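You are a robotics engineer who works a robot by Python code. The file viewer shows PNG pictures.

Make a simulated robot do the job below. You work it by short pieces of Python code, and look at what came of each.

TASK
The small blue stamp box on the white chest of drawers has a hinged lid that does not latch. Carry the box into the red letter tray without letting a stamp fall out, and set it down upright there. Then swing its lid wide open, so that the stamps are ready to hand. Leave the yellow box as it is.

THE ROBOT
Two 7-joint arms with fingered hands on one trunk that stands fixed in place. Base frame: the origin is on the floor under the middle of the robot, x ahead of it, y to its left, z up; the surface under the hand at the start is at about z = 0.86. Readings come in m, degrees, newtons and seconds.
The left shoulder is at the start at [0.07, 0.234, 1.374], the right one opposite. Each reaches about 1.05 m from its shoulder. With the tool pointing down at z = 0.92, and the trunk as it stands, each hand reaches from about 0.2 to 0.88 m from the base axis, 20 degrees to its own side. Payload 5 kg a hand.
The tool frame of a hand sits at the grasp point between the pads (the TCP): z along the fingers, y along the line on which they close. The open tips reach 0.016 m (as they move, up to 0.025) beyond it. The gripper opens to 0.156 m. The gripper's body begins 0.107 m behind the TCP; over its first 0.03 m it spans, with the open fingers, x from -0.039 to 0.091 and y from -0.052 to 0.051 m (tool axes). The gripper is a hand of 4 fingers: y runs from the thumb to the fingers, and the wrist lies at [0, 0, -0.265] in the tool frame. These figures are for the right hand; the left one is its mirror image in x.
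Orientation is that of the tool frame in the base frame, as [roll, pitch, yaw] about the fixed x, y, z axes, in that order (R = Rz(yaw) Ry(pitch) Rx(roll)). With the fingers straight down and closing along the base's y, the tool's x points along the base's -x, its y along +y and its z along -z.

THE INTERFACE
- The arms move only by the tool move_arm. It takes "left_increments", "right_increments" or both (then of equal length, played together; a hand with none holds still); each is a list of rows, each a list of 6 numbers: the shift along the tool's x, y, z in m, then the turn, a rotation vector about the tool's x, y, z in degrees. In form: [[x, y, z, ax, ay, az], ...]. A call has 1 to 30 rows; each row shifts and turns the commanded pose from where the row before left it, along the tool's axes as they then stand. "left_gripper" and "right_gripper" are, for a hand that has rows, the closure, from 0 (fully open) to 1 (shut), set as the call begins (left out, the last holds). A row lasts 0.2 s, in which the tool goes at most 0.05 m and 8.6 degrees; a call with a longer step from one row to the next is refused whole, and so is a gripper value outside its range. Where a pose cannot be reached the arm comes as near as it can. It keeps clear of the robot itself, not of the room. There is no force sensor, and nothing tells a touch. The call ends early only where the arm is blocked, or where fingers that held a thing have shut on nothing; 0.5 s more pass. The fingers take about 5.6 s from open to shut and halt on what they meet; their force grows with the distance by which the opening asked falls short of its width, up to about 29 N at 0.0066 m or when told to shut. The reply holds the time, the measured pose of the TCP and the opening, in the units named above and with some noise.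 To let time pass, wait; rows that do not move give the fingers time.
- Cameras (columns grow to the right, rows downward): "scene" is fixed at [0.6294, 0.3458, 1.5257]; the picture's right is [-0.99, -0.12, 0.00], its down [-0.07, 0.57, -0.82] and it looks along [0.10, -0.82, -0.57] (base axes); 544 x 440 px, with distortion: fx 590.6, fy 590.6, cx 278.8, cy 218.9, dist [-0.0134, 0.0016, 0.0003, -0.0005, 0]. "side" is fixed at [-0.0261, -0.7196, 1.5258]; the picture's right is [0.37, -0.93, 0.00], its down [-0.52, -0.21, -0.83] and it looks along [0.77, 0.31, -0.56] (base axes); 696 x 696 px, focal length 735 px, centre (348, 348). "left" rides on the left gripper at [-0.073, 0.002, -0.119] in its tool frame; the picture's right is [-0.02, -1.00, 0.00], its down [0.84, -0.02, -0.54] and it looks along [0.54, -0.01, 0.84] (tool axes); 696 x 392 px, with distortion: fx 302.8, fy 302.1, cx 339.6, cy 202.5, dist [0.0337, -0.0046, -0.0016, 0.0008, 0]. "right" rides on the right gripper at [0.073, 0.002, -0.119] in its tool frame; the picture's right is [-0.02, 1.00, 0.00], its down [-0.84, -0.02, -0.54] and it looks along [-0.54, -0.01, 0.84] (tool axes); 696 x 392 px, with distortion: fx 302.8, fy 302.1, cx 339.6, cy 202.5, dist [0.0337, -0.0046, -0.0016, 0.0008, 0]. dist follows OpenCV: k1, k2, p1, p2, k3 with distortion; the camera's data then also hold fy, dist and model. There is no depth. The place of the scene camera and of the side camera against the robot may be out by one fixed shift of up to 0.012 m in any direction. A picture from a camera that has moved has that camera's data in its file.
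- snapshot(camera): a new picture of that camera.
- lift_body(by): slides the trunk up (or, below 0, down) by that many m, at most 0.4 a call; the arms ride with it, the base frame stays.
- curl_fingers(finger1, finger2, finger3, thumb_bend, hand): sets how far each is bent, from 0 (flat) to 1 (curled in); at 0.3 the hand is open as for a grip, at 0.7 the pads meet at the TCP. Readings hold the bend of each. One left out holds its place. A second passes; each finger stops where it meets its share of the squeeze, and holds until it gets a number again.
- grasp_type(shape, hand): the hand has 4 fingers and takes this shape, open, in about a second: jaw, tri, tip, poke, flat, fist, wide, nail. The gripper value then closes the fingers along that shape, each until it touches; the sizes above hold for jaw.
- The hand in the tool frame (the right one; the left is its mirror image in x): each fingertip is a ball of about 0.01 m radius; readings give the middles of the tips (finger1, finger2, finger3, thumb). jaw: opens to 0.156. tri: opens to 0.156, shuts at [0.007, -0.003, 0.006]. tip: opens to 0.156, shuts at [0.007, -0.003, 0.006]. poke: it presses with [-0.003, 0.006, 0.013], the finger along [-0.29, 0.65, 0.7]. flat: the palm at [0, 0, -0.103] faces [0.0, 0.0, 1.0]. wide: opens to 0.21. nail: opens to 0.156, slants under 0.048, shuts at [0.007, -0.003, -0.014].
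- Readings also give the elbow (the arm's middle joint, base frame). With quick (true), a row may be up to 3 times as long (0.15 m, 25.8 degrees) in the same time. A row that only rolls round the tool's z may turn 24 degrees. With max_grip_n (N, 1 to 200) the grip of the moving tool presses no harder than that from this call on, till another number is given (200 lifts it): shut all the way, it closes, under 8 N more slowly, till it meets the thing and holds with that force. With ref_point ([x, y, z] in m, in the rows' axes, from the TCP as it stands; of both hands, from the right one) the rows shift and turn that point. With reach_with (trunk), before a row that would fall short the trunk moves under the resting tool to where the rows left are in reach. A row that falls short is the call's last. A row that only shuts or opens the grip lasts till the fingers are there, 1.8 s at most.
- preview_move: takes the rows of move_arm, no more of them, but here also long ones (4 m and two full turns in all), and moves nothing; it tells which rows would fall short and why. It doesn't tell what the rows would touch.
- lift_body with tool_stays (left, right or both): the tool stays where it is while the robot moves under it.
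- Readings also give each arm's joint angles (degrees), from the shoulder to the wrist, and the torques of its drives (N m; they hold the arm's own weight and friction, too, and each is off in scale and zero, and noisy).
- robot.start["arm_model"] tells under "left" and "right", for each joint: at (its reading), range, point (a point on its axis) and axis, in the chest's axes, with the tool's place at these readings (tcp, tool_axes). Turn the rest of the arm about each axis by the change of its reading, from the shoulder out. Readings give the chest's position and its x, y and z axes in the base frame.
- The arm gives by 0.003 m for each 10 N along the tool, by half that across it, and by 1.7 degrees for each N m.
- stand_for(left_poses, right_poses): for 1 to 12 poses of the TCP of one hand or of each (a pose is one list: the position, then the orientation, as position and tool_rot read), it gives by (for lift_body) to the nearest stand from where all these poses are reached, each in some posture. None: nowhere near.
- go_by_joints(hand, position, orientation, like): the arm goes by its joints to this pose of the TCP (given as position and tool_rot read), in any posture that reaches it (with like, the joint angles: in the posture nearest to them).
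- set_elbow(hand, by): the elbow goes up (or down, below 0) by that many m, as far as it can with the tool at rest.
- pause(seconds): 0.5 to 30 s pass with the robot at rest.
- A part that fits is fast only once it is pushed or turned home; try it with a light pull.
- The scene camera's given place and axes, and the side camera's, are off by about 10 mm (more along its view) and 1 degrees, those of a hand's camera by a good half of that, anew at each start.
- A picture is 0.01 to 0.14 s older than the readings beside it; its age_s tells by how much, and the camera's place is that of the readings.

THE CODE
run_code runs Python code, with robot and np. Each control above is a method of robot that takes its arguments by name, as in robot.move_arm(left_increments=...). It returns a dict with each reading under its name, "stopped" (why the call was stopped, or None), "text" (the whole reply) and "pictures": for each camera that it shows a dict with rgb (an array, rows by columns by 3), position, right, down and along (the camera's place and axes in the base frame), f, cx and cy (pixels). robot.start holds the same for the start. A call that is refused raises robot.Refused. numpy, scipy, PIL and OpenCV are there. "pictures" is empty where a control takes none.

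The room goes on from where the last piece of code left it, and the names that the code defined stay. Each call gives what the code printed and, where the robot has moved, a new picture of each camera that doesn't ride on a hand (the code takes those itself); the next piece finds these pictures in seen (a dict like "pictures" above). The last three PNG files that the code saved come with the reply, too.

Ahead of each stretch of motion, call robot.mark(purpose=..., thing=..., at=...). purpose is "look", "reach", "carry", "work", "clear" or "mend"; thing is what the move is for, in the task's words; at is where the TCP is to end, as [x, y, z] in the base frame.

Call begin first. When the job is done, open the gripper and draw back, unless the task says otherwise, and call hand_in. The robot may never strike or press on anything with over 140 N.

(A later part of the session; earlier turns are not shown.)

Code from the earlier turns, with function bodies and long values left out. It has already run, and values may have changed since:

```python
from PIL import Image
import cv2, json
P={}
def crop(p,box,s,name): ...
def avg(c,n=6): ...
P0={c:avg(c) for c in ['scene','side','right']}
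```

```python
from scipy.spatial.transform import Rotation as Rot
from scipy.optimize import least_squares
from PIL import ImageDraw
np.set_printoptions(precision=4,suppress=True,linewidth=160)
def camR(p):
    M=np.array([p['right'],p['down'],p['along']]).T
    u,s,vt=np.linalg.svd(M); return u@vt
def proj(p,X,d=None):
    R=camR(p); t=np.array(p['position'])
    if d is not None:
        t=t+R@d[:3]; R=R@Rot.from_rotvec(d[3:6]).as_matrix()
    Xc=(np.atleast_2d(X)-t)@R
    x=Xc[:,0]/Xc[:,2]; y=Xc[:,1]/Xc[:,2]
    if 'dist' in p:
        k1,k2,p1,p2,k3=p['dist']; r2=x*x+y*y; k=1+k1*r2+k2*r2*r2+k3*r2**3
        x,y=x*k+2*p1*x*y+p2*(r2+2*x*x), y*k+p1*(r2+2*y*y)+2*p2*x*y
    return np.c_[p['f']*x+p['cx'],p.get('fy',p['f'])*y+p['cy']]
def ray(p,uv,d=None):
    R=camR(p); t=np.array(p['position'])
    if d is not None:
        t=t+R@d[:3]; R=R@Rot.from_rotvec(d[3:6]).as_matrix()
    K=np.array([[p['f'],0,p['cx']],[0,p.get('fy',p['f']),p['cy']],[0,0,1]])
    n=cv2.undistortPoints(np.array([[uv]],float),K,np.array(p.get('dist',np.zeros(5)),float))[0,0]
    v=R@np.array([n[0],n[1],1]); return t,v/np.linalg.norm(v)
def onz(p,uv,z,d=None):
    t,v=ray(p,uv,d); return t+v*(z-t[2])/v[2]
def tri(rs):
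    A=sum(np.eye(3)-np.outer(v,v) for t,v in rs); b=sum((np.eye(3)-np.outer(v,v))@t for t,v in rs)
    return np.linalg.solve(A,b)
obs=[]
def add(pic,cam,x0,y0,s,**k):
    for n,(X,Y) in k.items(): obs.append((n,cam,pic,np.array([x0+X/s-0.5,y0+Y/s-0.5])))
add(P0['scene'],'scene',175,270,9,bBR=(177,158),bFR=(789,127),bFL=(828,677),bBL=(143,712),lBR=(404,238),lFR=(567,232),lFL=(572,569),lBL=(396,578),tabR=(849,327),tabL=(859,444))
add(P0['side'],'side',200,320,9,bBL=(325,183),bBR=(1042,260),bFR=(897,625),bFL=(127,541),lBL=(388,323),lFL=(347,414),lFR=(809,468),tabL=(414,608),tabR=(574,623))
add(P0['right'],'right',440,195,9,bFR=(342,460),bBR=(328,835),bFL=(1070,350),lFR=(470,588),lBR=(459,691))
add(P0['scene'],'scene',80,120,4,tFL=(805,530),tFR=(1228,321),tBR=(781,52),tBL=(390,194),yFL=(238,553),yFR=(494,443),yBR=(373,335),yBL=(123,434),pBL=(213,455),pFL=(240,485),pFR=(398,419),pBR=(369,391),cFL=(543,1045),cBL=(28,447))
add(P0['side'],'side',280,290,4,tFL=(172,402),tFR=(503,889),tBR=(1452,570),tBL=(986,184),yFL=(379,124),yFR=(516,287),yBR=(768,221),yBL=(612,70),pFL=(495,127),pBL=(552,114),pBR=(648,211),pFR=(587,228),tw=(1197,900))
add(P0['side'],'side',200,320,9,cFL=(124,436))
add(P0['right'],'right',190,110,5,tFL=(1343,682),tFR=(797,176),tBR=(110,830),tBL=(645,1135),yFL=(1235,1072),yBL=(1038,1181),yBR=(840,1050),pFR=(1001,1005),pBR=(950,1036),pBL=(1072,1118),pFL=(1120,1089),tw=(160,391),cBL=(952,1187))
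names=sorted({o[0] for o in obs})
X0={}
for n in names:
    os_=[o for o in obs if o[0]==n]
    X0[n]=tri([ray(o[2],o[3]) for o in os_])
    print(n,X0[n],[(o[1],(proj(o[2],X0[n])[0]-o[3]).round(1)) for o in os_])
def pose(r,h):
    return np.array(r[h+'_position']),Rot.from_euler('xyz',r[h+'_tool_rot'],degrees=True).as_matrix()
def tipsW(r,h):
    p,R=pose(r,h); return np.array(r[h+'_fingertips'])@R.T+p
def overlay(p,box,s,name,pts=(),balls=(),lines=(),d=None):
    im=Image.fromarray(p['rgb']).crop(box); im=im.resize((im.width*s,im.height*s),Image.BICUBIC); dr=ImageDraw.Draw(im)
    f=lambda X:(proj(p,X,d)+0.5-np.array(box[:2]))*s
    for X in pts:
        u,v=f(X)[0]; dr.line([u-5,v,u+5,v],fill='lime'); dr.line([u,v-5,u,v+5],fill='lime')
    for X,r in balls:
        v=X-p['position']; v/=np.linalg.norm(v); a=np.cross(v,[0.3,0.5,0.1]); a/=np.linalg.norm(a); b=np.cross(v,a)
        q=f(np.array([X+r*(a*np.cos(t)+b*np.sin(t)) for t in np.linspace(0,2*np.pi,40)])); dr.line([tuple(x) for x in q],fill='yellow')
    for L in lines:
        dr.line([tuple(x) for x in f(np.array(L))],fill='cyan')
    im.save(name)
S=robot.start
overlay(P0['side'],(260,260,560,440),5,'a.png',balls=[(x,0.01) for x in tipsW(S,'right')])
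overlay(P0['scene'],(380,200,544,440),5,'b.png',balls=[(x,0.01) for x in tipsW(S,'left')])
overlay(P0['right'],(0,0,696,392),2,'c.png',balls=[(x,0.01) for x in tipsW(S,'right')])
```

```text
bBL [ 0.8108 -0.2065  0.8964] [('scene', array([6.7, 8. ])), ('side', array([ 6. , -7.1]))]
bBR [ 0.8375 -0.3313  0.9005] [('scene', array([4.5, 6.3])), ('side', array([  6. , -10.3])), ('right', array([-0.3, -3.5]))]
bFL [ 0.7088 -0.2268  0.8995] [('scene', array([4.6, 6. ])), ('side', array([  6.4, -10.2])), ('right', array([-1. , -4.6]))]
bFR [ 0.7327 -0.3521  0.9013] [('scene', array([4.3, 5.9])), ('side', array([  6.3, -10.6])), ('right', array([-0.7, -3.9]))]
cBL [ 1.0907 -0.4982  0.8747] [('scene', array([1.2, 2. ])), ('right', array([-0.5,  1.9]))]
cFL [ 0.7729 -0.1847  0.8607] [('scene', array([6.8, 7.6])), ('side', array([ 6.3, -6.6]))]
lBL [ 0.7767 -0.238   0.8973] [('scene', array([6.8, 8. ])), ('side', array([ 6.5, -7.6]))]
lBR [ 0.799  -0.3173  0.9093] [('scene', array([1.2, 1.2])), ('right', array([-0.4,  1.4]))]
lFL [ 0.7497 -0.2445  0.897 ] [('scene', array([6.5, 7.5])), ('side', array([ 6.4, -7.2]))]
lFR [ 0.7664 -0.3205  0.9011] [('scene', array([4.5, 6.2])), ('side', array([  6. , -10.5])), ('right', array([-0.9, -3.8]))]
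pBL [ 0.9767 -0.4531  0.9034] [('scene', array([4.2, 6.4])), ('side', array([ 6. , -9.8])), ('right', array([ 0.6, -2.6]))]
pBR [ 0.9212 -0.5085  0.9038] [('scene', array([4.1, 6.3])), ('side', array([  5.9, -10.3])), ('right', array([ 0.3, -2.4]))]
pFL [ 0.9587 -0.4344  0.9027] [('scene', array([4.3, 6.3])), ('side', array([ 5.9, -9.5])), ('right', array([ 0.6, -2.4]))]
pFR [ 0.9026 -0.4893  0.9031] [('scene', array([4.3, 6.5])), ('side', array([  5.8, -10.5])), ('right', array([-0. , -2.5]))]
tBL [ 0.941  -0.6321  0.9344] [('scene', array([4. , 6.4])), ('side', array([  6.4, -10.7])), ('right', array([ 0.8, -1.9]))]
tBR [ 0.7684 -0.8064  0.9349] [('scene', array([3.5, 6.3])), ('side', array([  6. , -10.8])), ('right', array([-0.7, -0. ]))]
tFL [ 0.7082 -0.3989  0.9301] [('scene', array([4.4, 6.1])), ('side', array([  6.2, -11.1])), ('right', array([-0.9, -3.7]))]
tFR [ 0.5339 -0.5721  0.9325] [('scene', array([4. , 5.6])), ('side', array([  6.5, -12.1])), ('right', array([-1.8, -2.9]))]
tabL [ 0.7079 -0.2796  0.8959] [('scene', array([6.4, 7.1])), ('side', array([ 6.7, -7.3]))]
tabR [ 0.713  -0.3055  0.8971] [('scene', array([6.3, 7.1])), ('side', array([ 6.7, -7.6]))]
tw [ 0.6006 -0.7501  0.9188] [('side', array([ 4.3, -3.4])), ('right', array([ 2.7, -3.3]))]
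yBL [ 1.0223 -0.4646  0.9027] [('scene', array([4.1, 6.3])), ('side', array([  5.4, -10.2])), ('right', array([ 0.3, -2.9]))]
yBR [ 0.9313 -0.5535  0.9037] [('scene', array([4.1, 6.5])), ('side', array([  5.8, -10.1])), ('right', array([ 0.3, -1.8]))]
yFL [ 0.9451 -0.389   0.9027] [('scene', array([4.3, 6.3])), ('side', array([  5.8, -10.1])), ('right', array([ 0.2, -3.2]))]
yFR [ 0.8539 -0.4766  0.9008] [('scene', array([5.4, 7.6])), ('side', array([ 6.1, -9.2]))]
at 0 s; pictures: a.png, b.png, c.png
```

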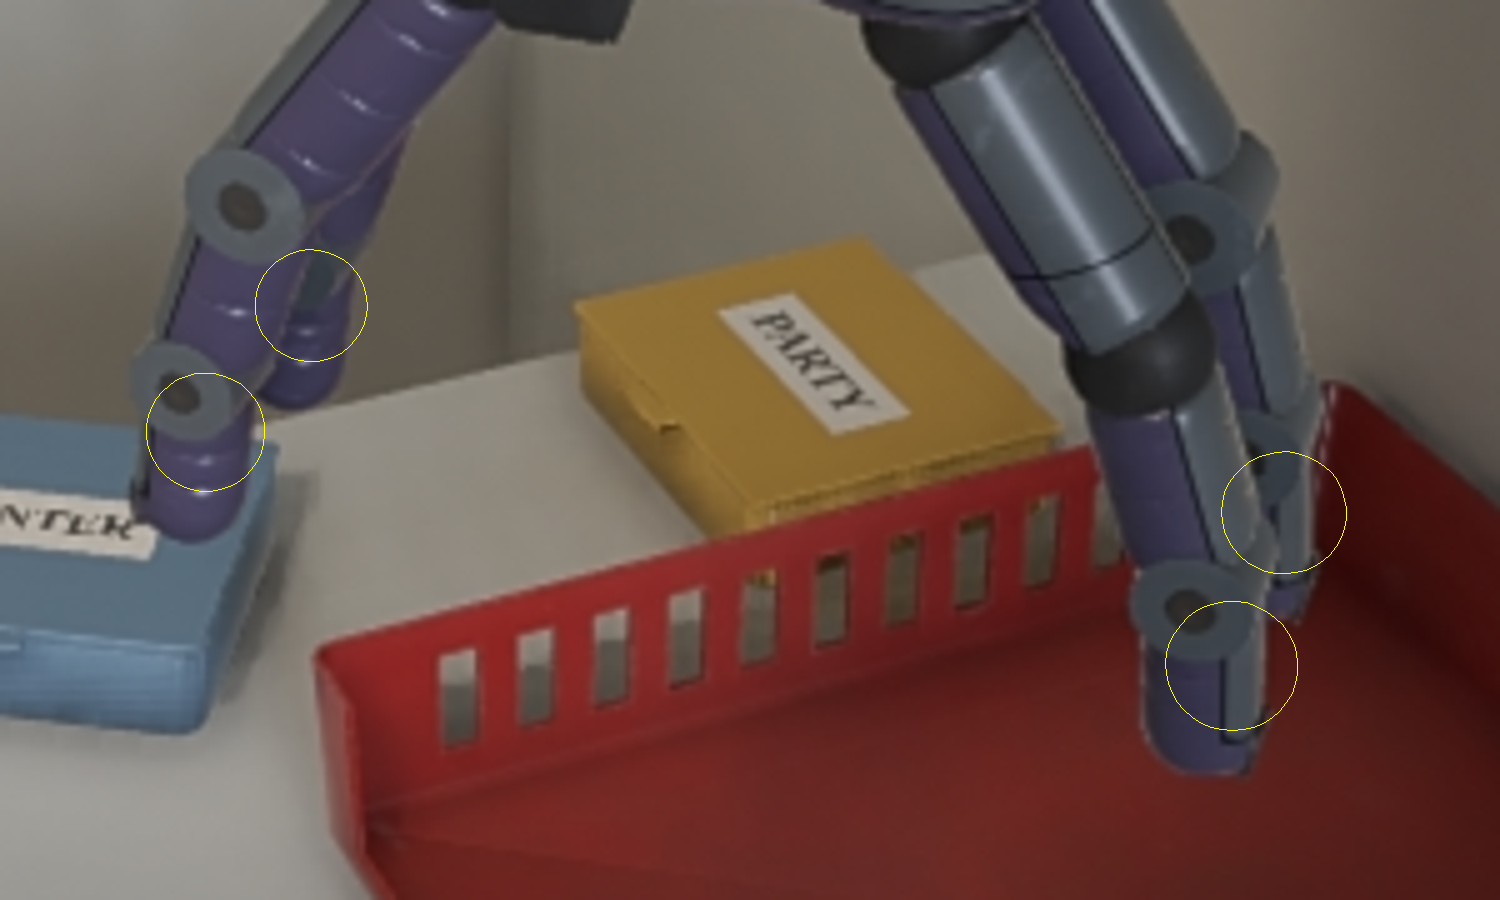

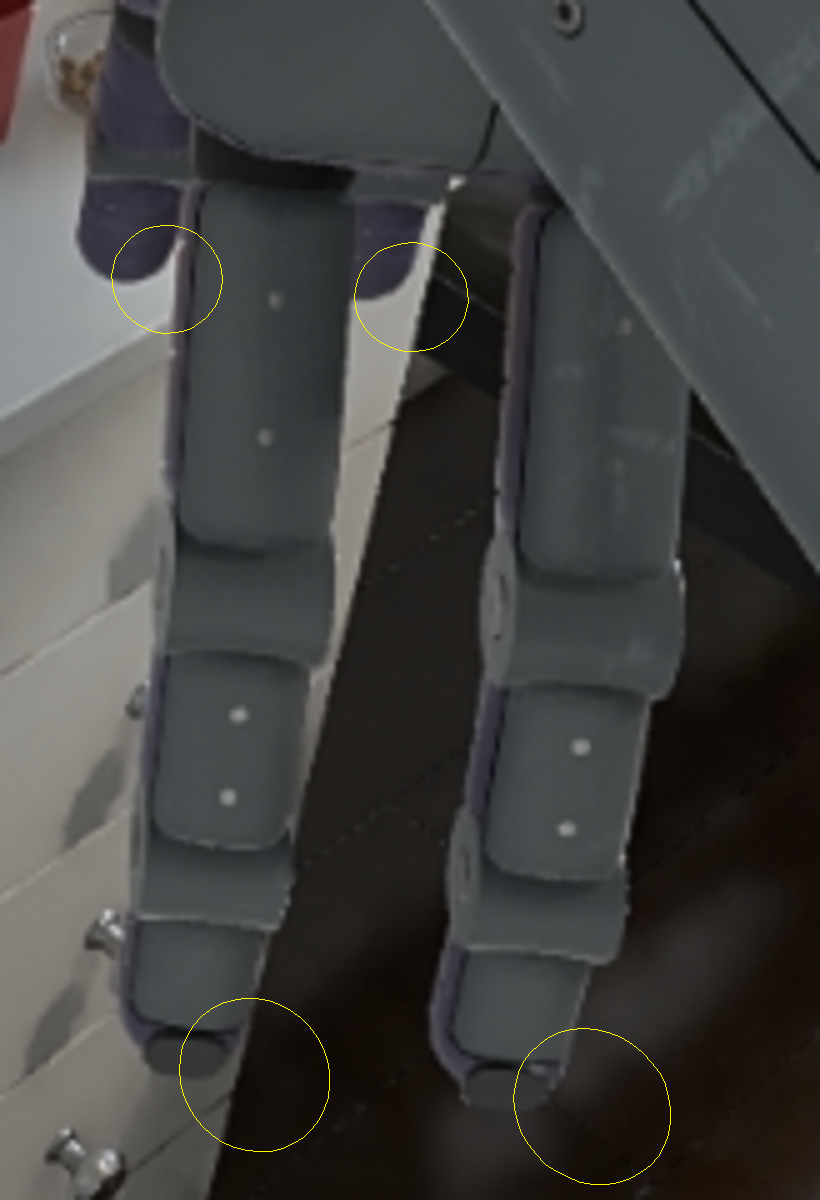

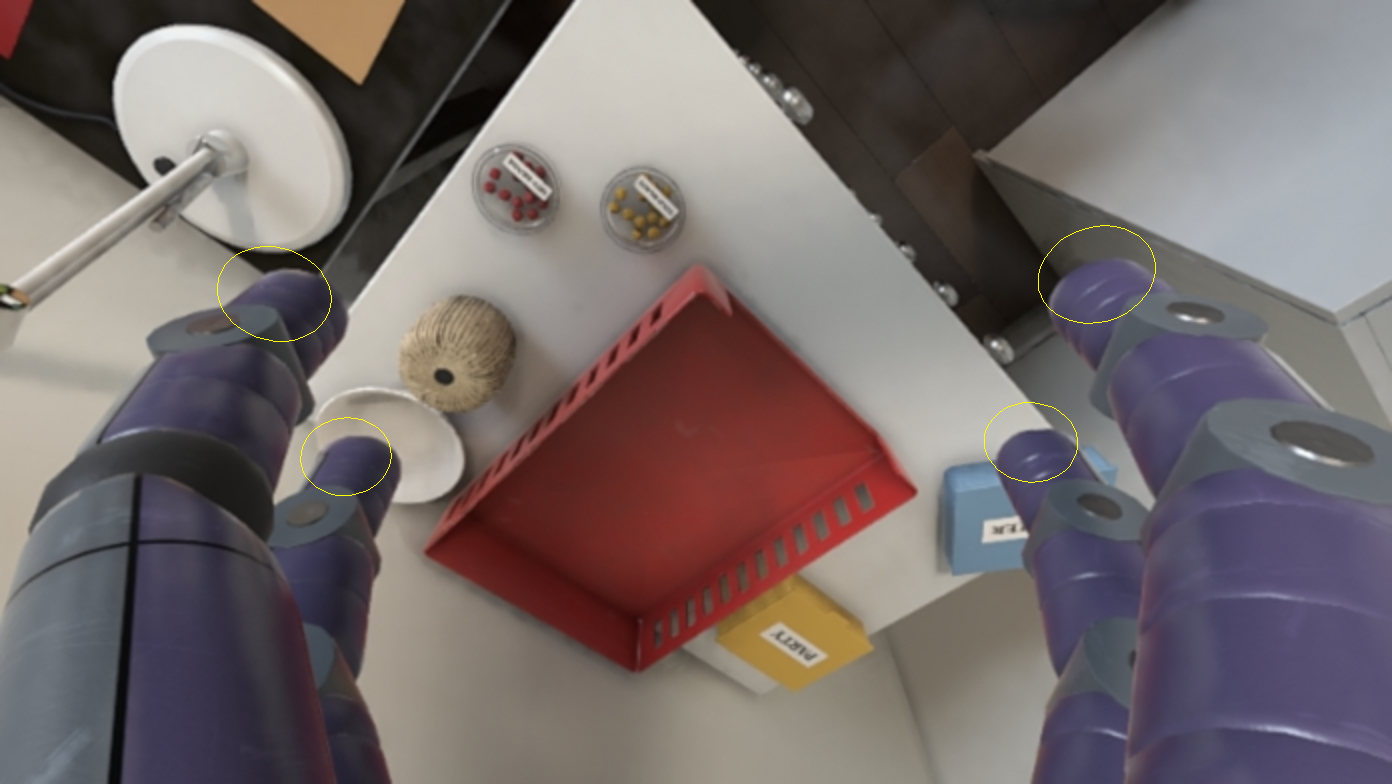

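```python
known=[] # (X, zdir, cam, pic, uv, sigma)
def addtips(pic,cam,r,h,x0,y0,s,d,sig=2):
    T=tipsW(r,h); p,R=pose(r,h)
    for i,(X,Y) in d.items(): known.append((T[i],R[:,2],cam,pic,np.array([x0+X/s-.5,y0+Y/s-.5]),sig))
addtips(P0['side'],'side',S,'right',260,260,5,{0:(192,492),1:(293,362),3:(1202,716),2:(1258,565)},1.5)
addtips(P0['scene'],'scene',S,'left',380,200,5,{0:(185,1000),1:(500,1030),3:(127,232),2:(368,250)},1.5)
addtips(P0['right'],'right',S,'right',0,0,2,{3:(295,315),2:(358,472),0:(1105,303),1:(1038,465)},2.5)
cams=['scene','side','right','left']
level=[['bBL','bBR','bFL','bFR','lBL','lBR','lFL','lFR'],['tBL','tBR','tFL','tFR'],['yBL','yBR','yFL','yFR','pBL','pBR','pFL','pFR'],['cFL','cBL']]
def bundle():
    global D,X,names
    names=sorted({o[0] for o in obs})
    for n in names:
        if n not in X0: X0[n]=tri([ray(o[2],o[3]) for o in obs if o[0]==n])
    def un(v):
        return {c:v[6*i:6*i+6] for i,c in enumerate(cams)},v[24],{n:v[25+3*i:28+3*i] for i,n in enumerate(names)}
    def res(v):
        D,dz,X=un(v); r=[]
        for n,c,p,uv in obs: r+=list((proj(p,X[n],D[c])[0]-uv)/(1.0 if n[0]=='t' else 0.5))
        for Xk,zd,c,p,uv,sg in known: r+=list((proj(p,Xk+dz*zd,D[c])[0]-uv)/sg)
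        for c in cams:
            k=1 if c in('scene','side') else .55
            r+=list(D[c]/(k*np.array([.009,.009,.014,.014,.014,.014])))
        r.append(dz/0.002)
        for L in level:
            z=np.array([X[n][2] for n in L]); r+=list((z-z.mean())/0.0005)
        return np.array(r)
    v0=np.r_[np.zeros(25),np.concatenate([X0[n] for n in names])]
    s=least_squares(res,v0,x_scale=0.01,loss='soft_l1',f_scale=2)
    D,dz,X=un(s.x)
    C=np.linalg.inv(s.jac.T@s.jac); sd=np.sqrt(np.diag(C))
    print('cost',s.cost,len(s.fun),'dz',dz)
    for c in cams: print(c,D[c][:3],np.degrees(D[c][3:]))
    for i,n in enumerate(names): print(n,X[n],sd[25+3*i:28+3*i])
bundle()
for a,b in [('bFL','bFR'),('bBL','bBR'),('bFL','bBL'),('bFR','bBR'),('tFL','tFR'),('tBL','tBR'),('tFL','tBL'),('tFR','tBR'),('tabL','tabR'),('cFL','cBL')]:
    v=X[b]-X[a]; print(a,b,np.linalg.norm(v),np.degrees(np.arctan2(v[1],v[0])))
```

```text
cost 15.479419190763963 201 dz 0.00018366883592234258
scene [ 0.0066 -0.0022 -0.013 ] [-1.123  -0.1554 -0.1648]
side [-0.0001 -0.0042 -0.0081] [0.4595 0.3058 0.1527]
right [-0.0036 -0.0043 -0.0009] [ 0.2538  0.3225 -0.5864]
left [-0. -0. -0.] [-0.  0.  0.]
bBL [ 0.8162 -0.1982  0.8945] [0.0027 0.002  0.0029]
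bBR [ 0.8413 -0.3254  0.8943] [0.0028 0.0019 0.0028]
bFL [ 0.71   -0.2195  0.8943] [0.0021 0.0018 0.0028]
bFR [ 0.7351 -0.3465  0.8945] [0.0023 0.0017 0.0028]
cBL [ 1.0944 -0.4907  0.8585] [0.0046 0.0029 0.0033]
cFL [ 0.7779 -0.1753  0.8586] [0.0026 0.002  0.0032]
lBL [ 0.7818 -0.2299  0.8947] [0.0025 0.0019 0.0028]
lBR [ 0.7974 -0.3093  0.8946] [0.0026 0.0019 0.0028]
lFL [ 0.7544 -0.2362  0.8946] [0.0023 0.0018 0.0028]
lFR [ 0.7693 -0.3144  0.8946] [0.0024 0.0018 0.0028]
pBL [ 0.9842 -0.4489  0.8952] [0.0037 0.0023 0.0031]
pBR [ 0.928  -0.5054  0.8952] [0.0034 0.0022 0.003 ]
pFL [ 0.9654 -0.43    0.8951] [0.0036 0.0022 0.003 ]
pFR [ 0.9086 -0.4859  0.895 ] [0.0033 0.0021 0.003 ]
tBL [ 0.9492 -0.6313  0.9247] [0.004  0.0026 0.0029]
tBR [ 0.7744 -0.809   0.9246] [0.0032 0.0028 0.0029]
tFL [ 0.71   -0.3944  0.9245] [0.0025 0.0018 0.0029]
tFR [ 0.5344 -0.5702  0.9246] [0.0018 0.0014 0.0029]
tabL [ 0.712  -0.2712  0.8934] [0.0024 0.0021 0.0031]
tabR [ 0.7172 -0.2976  0.8942] [0.0025 0.002  0.0031]
tw [ 0.594  -0.75    0.9314] [0.003  0.002  0.0039]
yBL [ 1.0302 -0.4607  0.8949] [0.004  0.0024 0.0031]
yBR [ 0.9384 -0.5511  0.8951] [0.0035 0.0023 0.003 ]
yFL [ 0.9515 -0.3839  0.8952] [0.0034 0.0021 0.003 ]
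yFR [ 0.8604 -0.4724  0.8951] [0.003 0.002 0.003]
bFL bFR 0.1294442677773651 -78.8220167375728
bBL bBR 0.12968853039218003 -78.84037559520318
bFL bBL 0.1082802417370543 11.365108173995742
bFR bBR 0.10823825891844388 11.235874829647404
tFL tFR 0.24846904797841973 -134.9565626043583
tBL tBR 0.24928228247032203 -134.5399534707989
tFL tBL 0.3366918468802757 -44.7220918340762
tFR tBR 0.33850200077882947 -44.85988657681315
tabL tabR 0.02686643020673654 -78.87299603847313
cFL cBL 0.44683649646364815 -44.90011777749462
at 0 s; pictures: none, as the robot has not moved
```

```python
def read(n=8):
    rs=[robot.snapshot(camera='right') for i in range(n)]
    r=dict(rs[-1])
    if 'right_position' not in r: return r
    r['right_position']=np.mean([q['right_position'] for q in rs],0)
    r['right_tool_rot']=Rot.from_euler('xyz',[q['right_tool_rot'] for q in rs],degrees=True).mean().as_euler('xyz',degrees=True)
    r['right_fingertips']=np.mean([q['right_fingertips'] for q in rs],0)
    return r
r=read(); print({k:v for k,v in r.items() if k.startswith('right') or k=='t'})
def Rtool(yaw,tilt=0):
    # yaw: heading of the hand's front (-x of tool); tilt: fingers swing from straight down toward that heading
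    return Rot.from_euler('z',yaw,degrees=True).as_matrix()@Rot.from_euler('y',-tilt,degrees=True).as_matrix()@np.diag([-1.,1,-1])
def rows_of(start,poses):
    p,R=start; out=[]
    for q,Q in poses:
        out.append([float(x) for x in np.r_[R.T@(q-p),Rot.from_matrix(R.T@Q).as_rotvec(degrees=True)]]); p,R=q,Q
    return out
def ease(n,a=0.3,b=0.3):
    t=np.linspace(0,1,2001); v=np.ones_like(t)
    if a>0: v*=np.sin(np.clip(t/a,0,1)*np.pi/2)**1.5
    if b>0: v*=np.sin(np.clip((1-t)/b,0,1)*np.pi/2)**1.5
    s=np.cumsum(v); s=(s-s[0])/(s[-1]-s[0]); return np.interp(np.arange(1,n+1)/n,t,s)
from scipy.special import comb
def bez(C,s):
    C=np.array(C); k=len(C)-1; t=np.linspace(0,1,1001)
    B=sum(comb(k,i)*(t**i*(1-t)**(k-i))[:,None]*C[i] for i in range(k+1))
    L=np.r_[0,np.cumsum(np.linalg.norm(np.diff(B,axis=0),axis=1))]; L/=L[-1]
    return np.array([np.interp(s,L,B[:,j]) for j in range(3)]).T
def slerp(A,B,s): return A@Rot.from_rotvec(s*Rot.from_matrix(A.T@B).as_rotvec()).as_matrix()
def sm(x): x=np.clip(x,0,1); return x*x*(3-2*x)
def stat(rows):
    a=np.array(rows); print(len(a),'rows; max',np.linalg.norm(a[:,:3],axis=1).max(),np.linalg.norm(a[:,3:],axis=1).max())
cmd=pose(r if 'right_position' in r else S,'right')
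bc=np.mean([X[n] for n in ['bFL','bFR','bBL','bBR']],0); byaw=11.25
tyaw=-44.8; tu=np.array([np.cos(np.radians(tyaw)),np.sin(np.radians(tyaw)),0]); tv=np.array([-tu[1],tu[0],0]); Z=np.array([0,0,1.])
tF=(X['tFL']+X['tFR'])/2
G=np.r_[bc[:2],0.887]; PL=np.r_[(tF+0.125*tu)[:2],0.890]
print(bc,G,PL)
hook=np.r_[(PL-0.06*tu)[:2],0.903]
ps=[(G+0.09*Z,Rtool(byaw)),(G,Rtool(byaw)),(G+0.11*Z,Rtool(byaw)),(PL+0.11*Z,Rtool(tyaw)),(PL,Rtool(tyaw)),(PL+0.06*Z-0.05*tu,Rtool(tyaw,20)),(hook,Rtool(tyaw,52)),(PL+0.09*Z,Rtool(tyaw,35)),(PL+0.09*tu+0.1*Z,Rtool(tyaw,0)),(PL+0.12*tu+0.08*Z,Rtool(tyaw,-10))]
print(robot.preview_move(right_increments=rows_of(cmd,ps))['text'])
```

```text
{}
[ 0.7757 -0.2724  0.8944] [ 0.7757 -0.2724  0.887 ] [ 0.7109 -0.5703  0.89  ]
right hand would fall short: row 7, 9, 10 (row 7: joint 5, 7 at its end (1 is at the shoulder); short by 0.005 m and 3.0 degrees; no clear posture reaches the last pose from here; with reach_with the robot looks for a place from which the rows are in reach)
right fingertips at the last pose, as now bent (base frame): [[0.843, -0.577, 0.97], [0.873, -0.607, 0.962], [0.751, -0.731, 0.962], [0.72, -0.7, 0.97]]
at 0 s; pictures: scene, side
```

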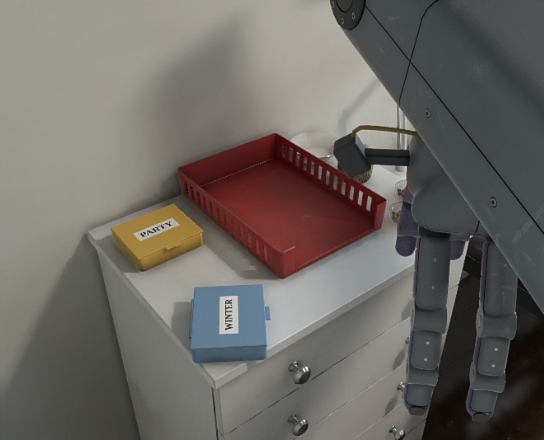

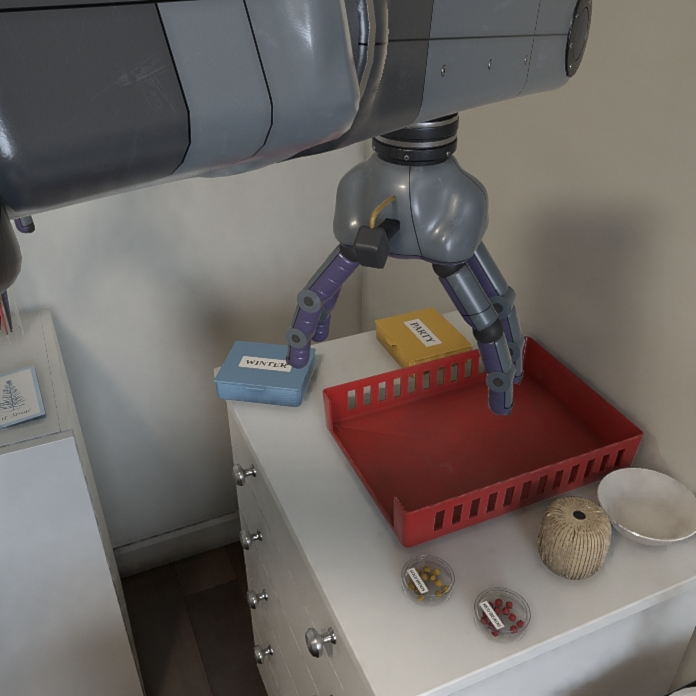

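```python
AM=S['arm_model']['right']
def fk(q,cz=1.3738,full=False):
    R=np.eye(3); t=np.zeros(3); pts=[]
    for i in range(7):
        a=np.array(AM['axis'][i]); a/=np.linalg.norm(a); p=np.array(AM['point'][i]); pts.append(R@p+t+[0,0,cz])
        Ri=Rot.from_rotvec(a*np.radians(q[i]-AM['at'][i])).as_matrix()
        t=t+R@(p-Ri@p); R=R@Ri
    P=R@np.array(AM['tcp'])+t+[0,0,cz]; Q=R@np.array(AM['tool_axes']).T
    return (P,Q,pts) if full else (P,Q)
rng=np.array(AM['range'])
def ik(q0,p,R,cz):
    def f(q):
        P,Q=fk(q,cz); return np.r_[(P-p)*1000,Rot.from_matrix(R.T@Q).as_rotvec()*300,(q-q0)*0.02]
    s=least_squares(f,np.clip(q0,rng[:,0]+.01,rng[:,1]-.01),bounds=(rng[:,0],rng[:,1])); return s.x,np.linalg.norm(s.fun[:6])
def sim(q,start,ps,cz,n=6,cz0=None):
    q=np.array(q,float); a=start
    for k,b in enumerate(ps):
        for s in np.arange(1,n+1)/n:
            c=cz if (k>0 or cz0 is None) else cz0+(cz-cz0)*s
            q,e=ik(q,a[0]+s*(b[0]-a[0]),slerp(a[1],b[1],s),c)
        print(k+1,q.round(0),round(e,1),'elbow',fk(q,cz,True)[2][3].round(2)); a=b
PL=np.r_[(tF+0.10*tu)[:2],0.890]; hook=np.r_[(PL-0.06*tu)[:2],0.903]
def mkps(t): return [(G+0.09*Z,Rtool(byaw)),(G,Rtool(byaw)),(G+0.11*Z,Rtool(byaw)),(PL+0.11*Z,Rtool(tyaw)),(PL,Rtool(tyaw)),(PL+0.06*Z-0.05*tu,Rtool(tyaw,20)),(hook,Rtool(tyaw,t)),(PL+0.09*Z,Rtool(tyaw,35)),(PL+0.075*tu+0.1*Z,Rtool(tyaw,15)),(PL+0.115*tu+0.085*Z,Rtool(tyaw,5))]
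for cz in [1.3738,1.25]:
    sim(S['right_joint angles'],cmd,mkps(52),cz,cz0=1.3738)
for t in [40,45,50,52]:
    print(t,robot.preview_move(right_increments=rows_of(cmd,mkps(t)))['text'])
def pl(p,R): return [float(x) for x in np.r_[p,Rot.from_matrix(R).as_euler('xyz',degrees=True)]]
print(robot.stand_for(right_poses=[pl(*x) for x in mkps(52)])['text'])
```

```text
1 [-66. 147.  28.  69. -46.  51.  90.] 56.3 elbow [ 0.36 -0.41  1.47]
2 [-66. 147.  20.  76. -42.  38.  88.] 98.8 elbow [ 0.36 -0.42  1.47]
3 [-66. 147.  30.  68. -47.  54.  90.] 48.6 elbow [ 0.36 -0.41  1.47]
4 [-65. 138.   7.  54. -28.  59. 114.] 0.0 elbow [ 0.32 -0.47  1.46]
5 [-66. 147. -11.  67.  -2.  39. 102.] 41.2 elbow [ 0.35 -0.43  1.46]
6 [-53. 147.  -8.  84. -45.  23. 140.] 0.0 elbow [ 0.32 -0.43  1.53]
7 [-60. 147.  -1.  80. -82.  19. 172.] 118.3 elbow [ 0.34 -0.43  1.49]
8 [-52. 147.  -4.  83. -80.  23. 172.] 5.7 elbow [ 0.32 -0.43  1.53]
9 [-66. 147.  -8.  55. -11.  41. 108.] 1.5 elbow [ 0.35 -0.43  1.46]
10 [-66. 147. -13.  53.   1.  45.  99.] 60.1 elbow [ 0.35 -0.43  1.46]
1 [-66. 147.  41.  60. -53.  70.  91.] 19.5 elbow [ 0.36 -0.41  1.35]
2 [-66. 147.  31.  67. -48.  56.  90.] 43.7 elbow [ 0.36 -0.41  1.35]
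3 [-66. 147.  43.  58. -54.  73.  91.] 15.9 elbow [ 0.36 -0.41  1.35]
4 [-59. 128.  31.  54. -54.  76. 122.] 0.0 elbow [ 0.28 -0.5   1.35]
5 [-66. 133.  19.  53. -41.  63. 118.] 0.0 elbow [ 0.31 -0.48  1.32]
6 [-36. 133.   2.  87. -66.  45. 147.] 0.0 elbow [ 0.24 -0.49  1.43]
7 [-39. 147.  -6.  94. -86.  26. 172.] 96.5 elbow [ 0.28 -0.43  1.46]
8 [-34. 142.  -4.  89. -77.  33. 162.] 0.0 elbow [ 0.25 -0.45  1.46]
9 [-56. 134.  16.  53. -48.  58. 121.] 0.0 elbow [ 0.3  -0.48  1.36]
10 [-66. 147. -11.  38.  -3.  64. 101.] 24.9 elbow [ 0.35 -0.43  1.34]
40 right hand would fall short: row 10 (row 10: joint 5 at its end (1 is at the shoulder); short by 0.012 m and 3.0 degrees; no clear posture reaches the last pose from here; it does with the tool turned by [0.0, -30.0, 2.0] degrees about the base axes; with reach_with the robot looks for a place from which the rows are in reach)
right fingertips at the last pose, as now bent (base frame): [[0.822, -0.557, 0.969], [0.853, -0.588, 0.973], [0.731, -0.711, 0.973], [0.7, -0.68, 0.969]]
45 right hand would fall short: row 10 (row 10: joint 5 at its end (1 is at the shoulder); short by 0.012 m and 3.0 degrees; the last pose is in reach with the trunk moved by -0.1 m; with reach_with the robot looks for a place from which the rows are in reach)
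right fingertips at the last pose, as now bent (base frame): [[0.822, -0.557, 0.969], [0.853, -0.588, 0.973], [0.731, -0.711, 0.973], [0.7, -0.68, 0.969]]
50 right hand would fall short: row 7, 10 (row 7: joint 5, 7 at its end (1 is at the shoulder); short by 0.004 m and 2.0 degrees; the last pose is in reach with the trunk moved by -0.1 m; with reach_with the robot looks for a place from which the rows are in reach)
right fingertips at the last pose, as now bent (base frame): [[0.822, -0.557, 0.969], [0.853, -0.588, 0.973], [0.731, -0.711, 0.973], [0.7, -0.68, 0.969]]
52 right hand would fall short: row 7, 10 (row 7: joint 5, 7 at its end (1 is at the shoulder); short by 0.006 m and 4.0 degrees; no clear posture reaches the last pose from here; it does with the tool turned by [0.0, -30.0, 2.0] degrees about the base axes; with reach_with the robot looks for a place from which the rows are in reach)
right fingertips at the last pose, as now bent (base frame): [[0.822, -0.557, 0.969], [0.853, -0.588, 0.973], [0.731, -0.711, 0.973], [0.7, -0.68, 0.969]]
by: None
at 0 s; pictures: scene, side
```

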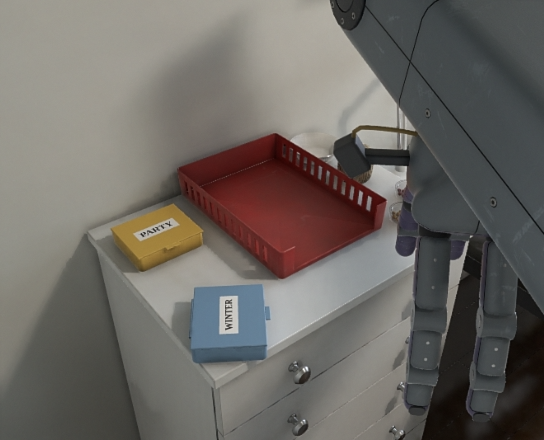

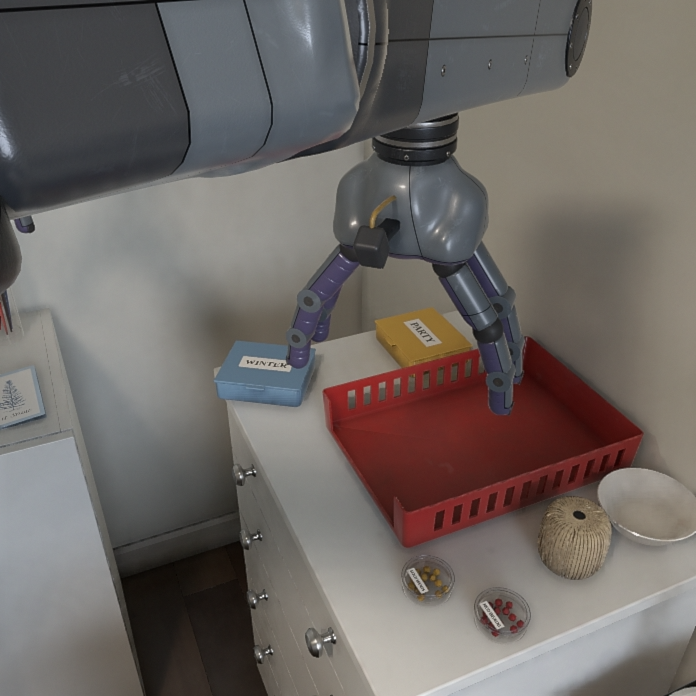

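```python
def swivel(q,cz):
    P,Q,pts=fk(q,cz,True); s=pts[1]; w=pts[5]; e=pts[3]
    n=(w-s)/np.linalg.norm(w-s); dn=-Z+n*n[2]; dn/=np.linalg.norm(dn); out=np.cross(dn,n)
    return np.degrees(np.arctan2((e-s)@out,(e-s)@dn))
def iks(q0,p,R,cz,sw):
    def f(q):
        P,Q=fk(q,cz); return np.r_[(P-p)*1000,Rot.from_matrix(R.T@Q).as_rotvec()*300,(swivel(q,cz)-sw)*0.3,(q-q0)*0.003]
    s=least_squares(f,q0,method='lm'); return s.x,np.linalg.norm(s.fun[:6])
qS=np.array(S['right_joint angles']); print(swivel(qS,1.3738))
def sim2(q,start,ps,cz,sw,n=5):
    q=np.array(q,float); a=start; sw0=swivel(q,1.3738)
    for k,b in enumerate(ps):
        for s in np.arange(1,n+1)/n:
            c=cz if k>0 else 1.3738+(cz-1.3738)*s; w=sw if k>0 else sw0+(sw-sw0)*min(1,3*s)
            q,e=iks(q,a[0]+s*(b[0]-a[0]),slerp(a[1],b[1],s),c,w)
        print(k+1,q.round(0),round(e,1),'elbow',fk(q,cz,True)[2][3].round(2)); a=b
for cz,sw in [(1.3738,30),(1.3738,60),(1.3738,90),(1.25,60)]:
    print(cz,sw); sim2(qS,cmd,mkps(52),cz,sw)
```

```text
110.49194432608991
1.3738 30
1 [  51.   16.  -12.   52. -160.  102.   78.] 0.0 elbow [ 0.35 -0.32  1.19]
2 [  49.   14.  -11.   43. -163.   91.   76.] 0.0 elbow [ 0.35 -0.31  1.17]
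3 [  52.   17.  -12.   53. -159.  104.   78.] 0.0 elbow [ 0.36 -0.33  1.19]
4 [  43.   35.    6.   56. -159.  105.  111.] 0.0 elbow [ 0.29 -0.44  1.19]
5 [  40.   31.    7.   46. -162.   93.  109.] 0.0 elbow [ 0.29 -0.42  1.17]
6 [  15.   30.   13.   88. -164.   93.  120.] 0.0 elbow [ 0.18 -0.42  1.09]
7 [  -5.   24.   10.  104. -191.   63.  137.] 0.0 elbow [ 0.07 -0.38  1.05]
8 [  14.   30.   13.   92. -172.   82.  121.] 0.0 elbow [ 0.17 -0.41  1.09]
9 [  43.   34.    6.   53. -165.   89.  110.] 0.0 elbow [ 0.29 -0.43  1.19]
10 [  80.   23.   98.   19. -270.   74.   92.] 9.6 elbow [ 0.37 -0.4   1.31]
1.3738 60
1 [  62.   28.  -46.   47. -128.   93.   87.] 0.0 elbow [ 0.36 -0.38  1.24]
2 [  58.   24.  -45.   38. -131.   84.   84.] 0.0 elbow [ 0.36 -0.35  1.22]
3 [  63.   29.  -47.   49. -127.   94.   88.] 0.0 elbow [ 0.36 -0.38  1.25]
4 [  51.   50.  -29.   51. -126.   95.  121.] 0.0 elbow [ 0.27 -0.49  1.25]
5 [  47.   44.  -28.   41. -130.   85.  117.] 0.0 elbow [ 0.28 -0.47  1.21]
6 [  19.   53.  -11.   85. -140.   84.  137.] 0.0 elbow [ 0.17 -0.51  1.18]
7 [  -1.   48.   -9.  102. -180.   67.  160.] 0.0 elbow [ 0.1  -0.49  1.14]
8 [  17.   53.   -9.   89. -152.   76.  140.] 0.0 elbow [ 0.16 -0.51  1.18]
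9 [  51.   49.  -28.   49. -136.   81.  120.] 0.0 elbow [ 0.28 -0.49  1.24]
10 [  80.   23.   98.   19. -270.   74.   92.] 9.6 elbow [ 0.37 -0.4   1.31]
1.3738 90
1 [-101.  147.   92.   45.  -93.   80.   91.] 0.0 elbow [ 0.38 -0.4   1.31]
2 [-108.  152.   92.   36.  -95.   74.   87.] 0.0 elbow [ 0.38 -0.37  1.27]
3 [-99. 146.  91.  47. -93.  82.  92.] 0.0 elbow [ 0.38 -0.4   1.32]
4 [-105.  121.   99.   49.  -93.   82.  125.] 0.0 elbow [ 0.27 -0.52  1.33]
5 [-116.  128.  104.   39.  -95.   74.  121.] 0.0 elbow [ 0.29 -0.49  1.28]
6 [-126.  109.  116.   82. -118.   69.  149.] 0.0 elbow [ 0.19 -0.56  1.3 ]
7 [-150.  112.  127.  100. -168.   66.  183.] 0.0 elbow [ 0.16 -0.55  1.25]
8 [-129.  108.  120.   86. -133.   65.  157.] 0.0 elbow [ 0.19 -0.56  1.3 ]
9 [-107.  123.  102.   46. -104.   70.  126.] 0.0 elbow [ 0.28 -0.51  1.32]
10 [-102.  146.   96.    1.  -90.   73.  101.] 17.5 elbow [ 0.37 -0.4   1.31]
1.25 60
1 [  70.   30.  -47.   52. -124.  103.   90.] 0.0 elbow [ 0.37 -0.39  1.17]
2 [  64.   29.  -47.   49. -126.   96.   88.] 0.0 elbow [ 0.37 -0.38  1.13]
3 [  72.   30.  -48.   51. -124.  104.   90.] 0.0 elbow [ 0.38 -0.39  1.17]
4 [  63.   54.  -35.   54. -123.  105.  123.] 0.0 elbow [ 0.28 -0.51  1.17]
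5 [  52.   51.  -30.   52. -126.   96.  121.] 0.0 elbow [ 0.27 -0.49  1.13]
6 [  28.   58.  -11.   89. -135.   95.  137.] 0.0 elbow [ 0.19 -0.53  1.1 ]
7 [   0.   54.   -1.  112. -171.   77.  153.] 0.0 elbow [ 0.1  -0.52  1.04]
8 [  26.   58.   -8.   93. -146.   87.  138.] 0.0 elbow [ 0.18 -0.53  1.09]
9 [  62.   53.  -33.   53. -133.   92.  121.] 0.0 elbow [ 0.28 -0.5   1.17]
10 [  89.   24.   90.   19. -270.   84.   92.] 0.9 elbow [ 0.38 -0.41  1.24]
at 0 s; pictures: none, as the robot has not moved
```

```python
def hd(y): return np.array([np.cos(np.radians(y)),np.sin(np.radians(y)),0])
def mkps2(t,y,PL):
    u=hd(y); hook=np.r_[(PL-0.056*u)[:2],0.903]
    return [(G+0.09*Z,Rtool(byaw)),(G,Rtool(byaw)),(G+0.11*Z,Rtool(byaw)),(PL+0.11*Z,Rtool(y)),(PL,Rtool(y)),(PL+0.06*Z-0.05*u,Rtool(y,20)),(hook-0.02*u+0.02*Z,Rtool(y,t)),(hook,Rtool(y,t)),(hook+0.04*Z+0.01*u,Rtool(y,t)),(PL+0.09*Z,Rtool(y,35)),(PL+0.075*u+0.1*Z,Rtool(y,20)),(PL+0.115*u+0.085*Z,Rtool(y,10))]
for y in [-45,-38,-32,-26,-20]:
    for t in [45,50,55]:
        print(y,t,robot.preview_move(right_increments=rows_of(cmd,mkps2(t,y,PL)))['text'].split('\n')[0][:150])
for y in [-45,-35,-25,-15]:
    for sw in [50,65,80]:
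        q,e=iks(np.array([0,48,-9,102,-170,67,150.]),*mkps2(50,y,PL)[7],1.3738,sw); print(y,sw,q.round(0),round(e,1))
```

```text
-45 45 every row is in reach
-45 50 right hand would fall short: row 8 (row 8: joint 5, 7 at its end (1 is at the shoulder); short by 0.02 m and 2.0 degrees; another posture of the arm r
-45 55 right hand would fall short: row 7, 8, 9 (row 7: joint 5, 7 at its end (1 is at the shoulder); short by 0.008 m and 7.0 degrees; another posture of th
-38 45 every row is in reach
-38 50 every row is in reach
-38 55 right hand would fall short: row 7, 8, 9 (row 7: joint 5, 7 at its end (1 is at the shoulder); short by 0.006 m and 5.0 degrees; another posture of th
-32 45 right hand would fall short: row 12 (row 12: the arm is stretched; short by 0.004 m and 1.0 degrees; another posture of the arm reaches the last pose;
-32 50 every row is in reach
-32 55 right hand would fall short: row 7, 8, 9, 12 (row 7: joint 5, 7 at its end (1 is at the shoulder); short by 0.004 m and 4.0 degrees; another posture o
-26 45 right hand would fall short: row 12 (row 12: the arm is stretched; short by 0.004 m and 1.0 degrees; another posture of the arm reaches the last pose;
-26 50 right hand would fall short: row 12 (row 12: the arm is stretched; short by 0.004 m and 1.0 degrees; another posture of the arm reaches the last pose;
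-26 55 right hand would fall short: row 7, 8, 12 (row 7: joint 5, 7 at its end (1 is at the shoulder); short by 0.004 m and 3.0 degrees; another posture of t
-20 45 right hand would fall short: row 12 (row 12: the arm is stretched; short by 0.004 m and 1.0 degrees; another posture of the arm reaches the last pose;
-20 50 every row is in reach
-20 55 right hand would fall short: row 7 (row 7: joint 5, 7 at its end (1 is at the shoulder); short by 0.003 m and 3.0 degrees; another posture of the arm 
-45 50 [  -2.   40.   -1.  101. -182.   67.  151.] 0.0
-45 65 [   3.   52.  -14.  100. -175.   67.  162.] 0.0
-45 80 [  15.   63.  -33.   99. -169.   67.  173.] 0.0
-35 50 [ -10.   40.    7.  103. -174.   56.  137.] 0.0
-35 65 [  -7.   52.   -3.  102. -171.   56.  150.] 0.0
-35 80 [   0.   64.  -18.  101. -167.   55.  163.] 0.0
-25 50 [ -15.   39.   14.  101. -162.   47.  120.] 0.0
-25 65 [ -15.   51.    6.  101. -161.   45.  134.] 0.0
-25 80 [ -12.   64.   -4.  101. -161.   44.  149.] 0.0
-15 50 [ -17.   37.   19.   97. -145.   40.   97.] 0.0
-15 65 [ -20.   50.   12.   97. -145.   36.  111.] 0.0
-15 80 [ -20.   62.    5.   97. -147.   32.  127.] 0.0
at 0 s; pictures: scene, side
```

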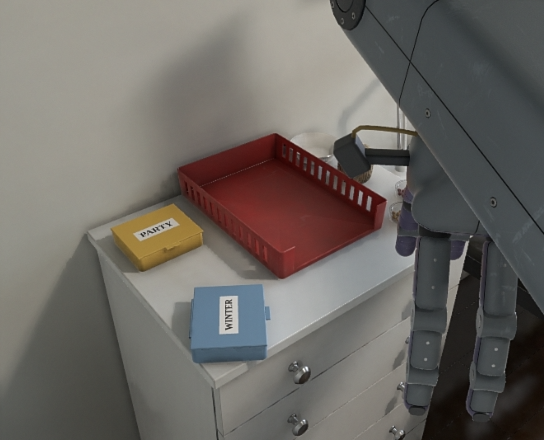

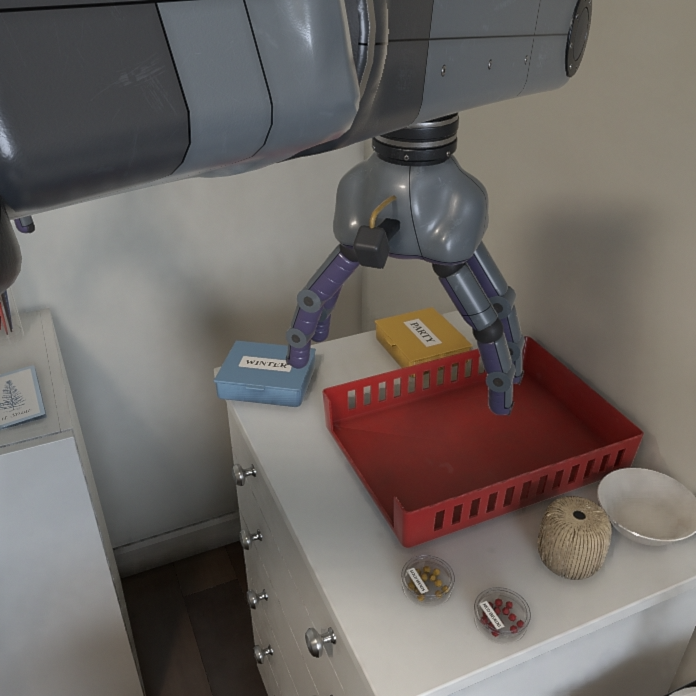

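```python
def go(poses,**k):
    global cmd,last
    rows=rows_of(cmd,poses); stat(rows)
    r=robot.move_arm(right_increments=rows,**k); last=r
    cmd=poses[-1]; p,R=pose(r,'right')
    print('stopped',r['stopped'],'t',r['t'],'pos',p,'err',p-cmd[0],Rot.from_matrix(R@cmd[1].T).as_rotvec(degrees=True))
    print({k:r[k] for k in ['right_finger_gap','right_bend','right_fingertips','right_joint angles','right_elbow','chest position','left_position']})
    return r
bu=hd(byaw)
pre=G-0.015*bu+0.075*Z
s=ease(17,.3,.4)
pts=bez([cmd[0],np.r_[(G-0.05*bu)[:2],1.16],pre],s)
poses=[(p,slerp(cmd[1],Rtool(byaw),sm(x/0.9))) for p,x in zip(pts,s)]
print(robot.preview_move(right_increments=rows_of(cmd,poses))['text'])
robot.mark(purpose='reach',thing='blue stamp box',at=[float(x) for x in G])
r1=go(poses,right_gripper=0)
P1={c:avg(c,4) for c in ['scene','side','right']}
crop(P1['right'],(0,0,696,392),2,'a.png')
```

```text
every row is in reach
right fingertips at the last pose, as now bent (base frame): [[0.723, -0.194, 0.958], [0.766, -0.185, 0.958], [0.801, -0.356, 0.958], [0.757, -0.365, 0.958]]
17 rows; max 0.04447080068553286 1.594852157312386
stopped None t 5.4 pos [ 0.7622 -0.2759  0.9624] err [ 0.0013 -0.0006  0.0004] [ 0.0389 -0.1962 -0.05  ]
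{'right_finger_gap': 0.1562, 'right_bend': [0.3, 0.3, 0.3, 0.3], 'right_fingertips': [[0.022, 0.0873, 0.0056], [-0.022, 0.0869, 0.0059], [-0.0226, -0.0866, 0.006], [0.0218, -0.0871, 0.0057]], 'right_joint angles': [67.2, 34.1, -65.6, 50.3, -111.3, 86.1, 91.7], 'right_elbow': [0.3598, -0.4072, 1.2663], 'chest position': [-0.001, -0.0002, 1.3733], 'left_position': [0.5351, -0.0077, 1.1929]}
at 5 s; pictures: scene, side, a.png
```

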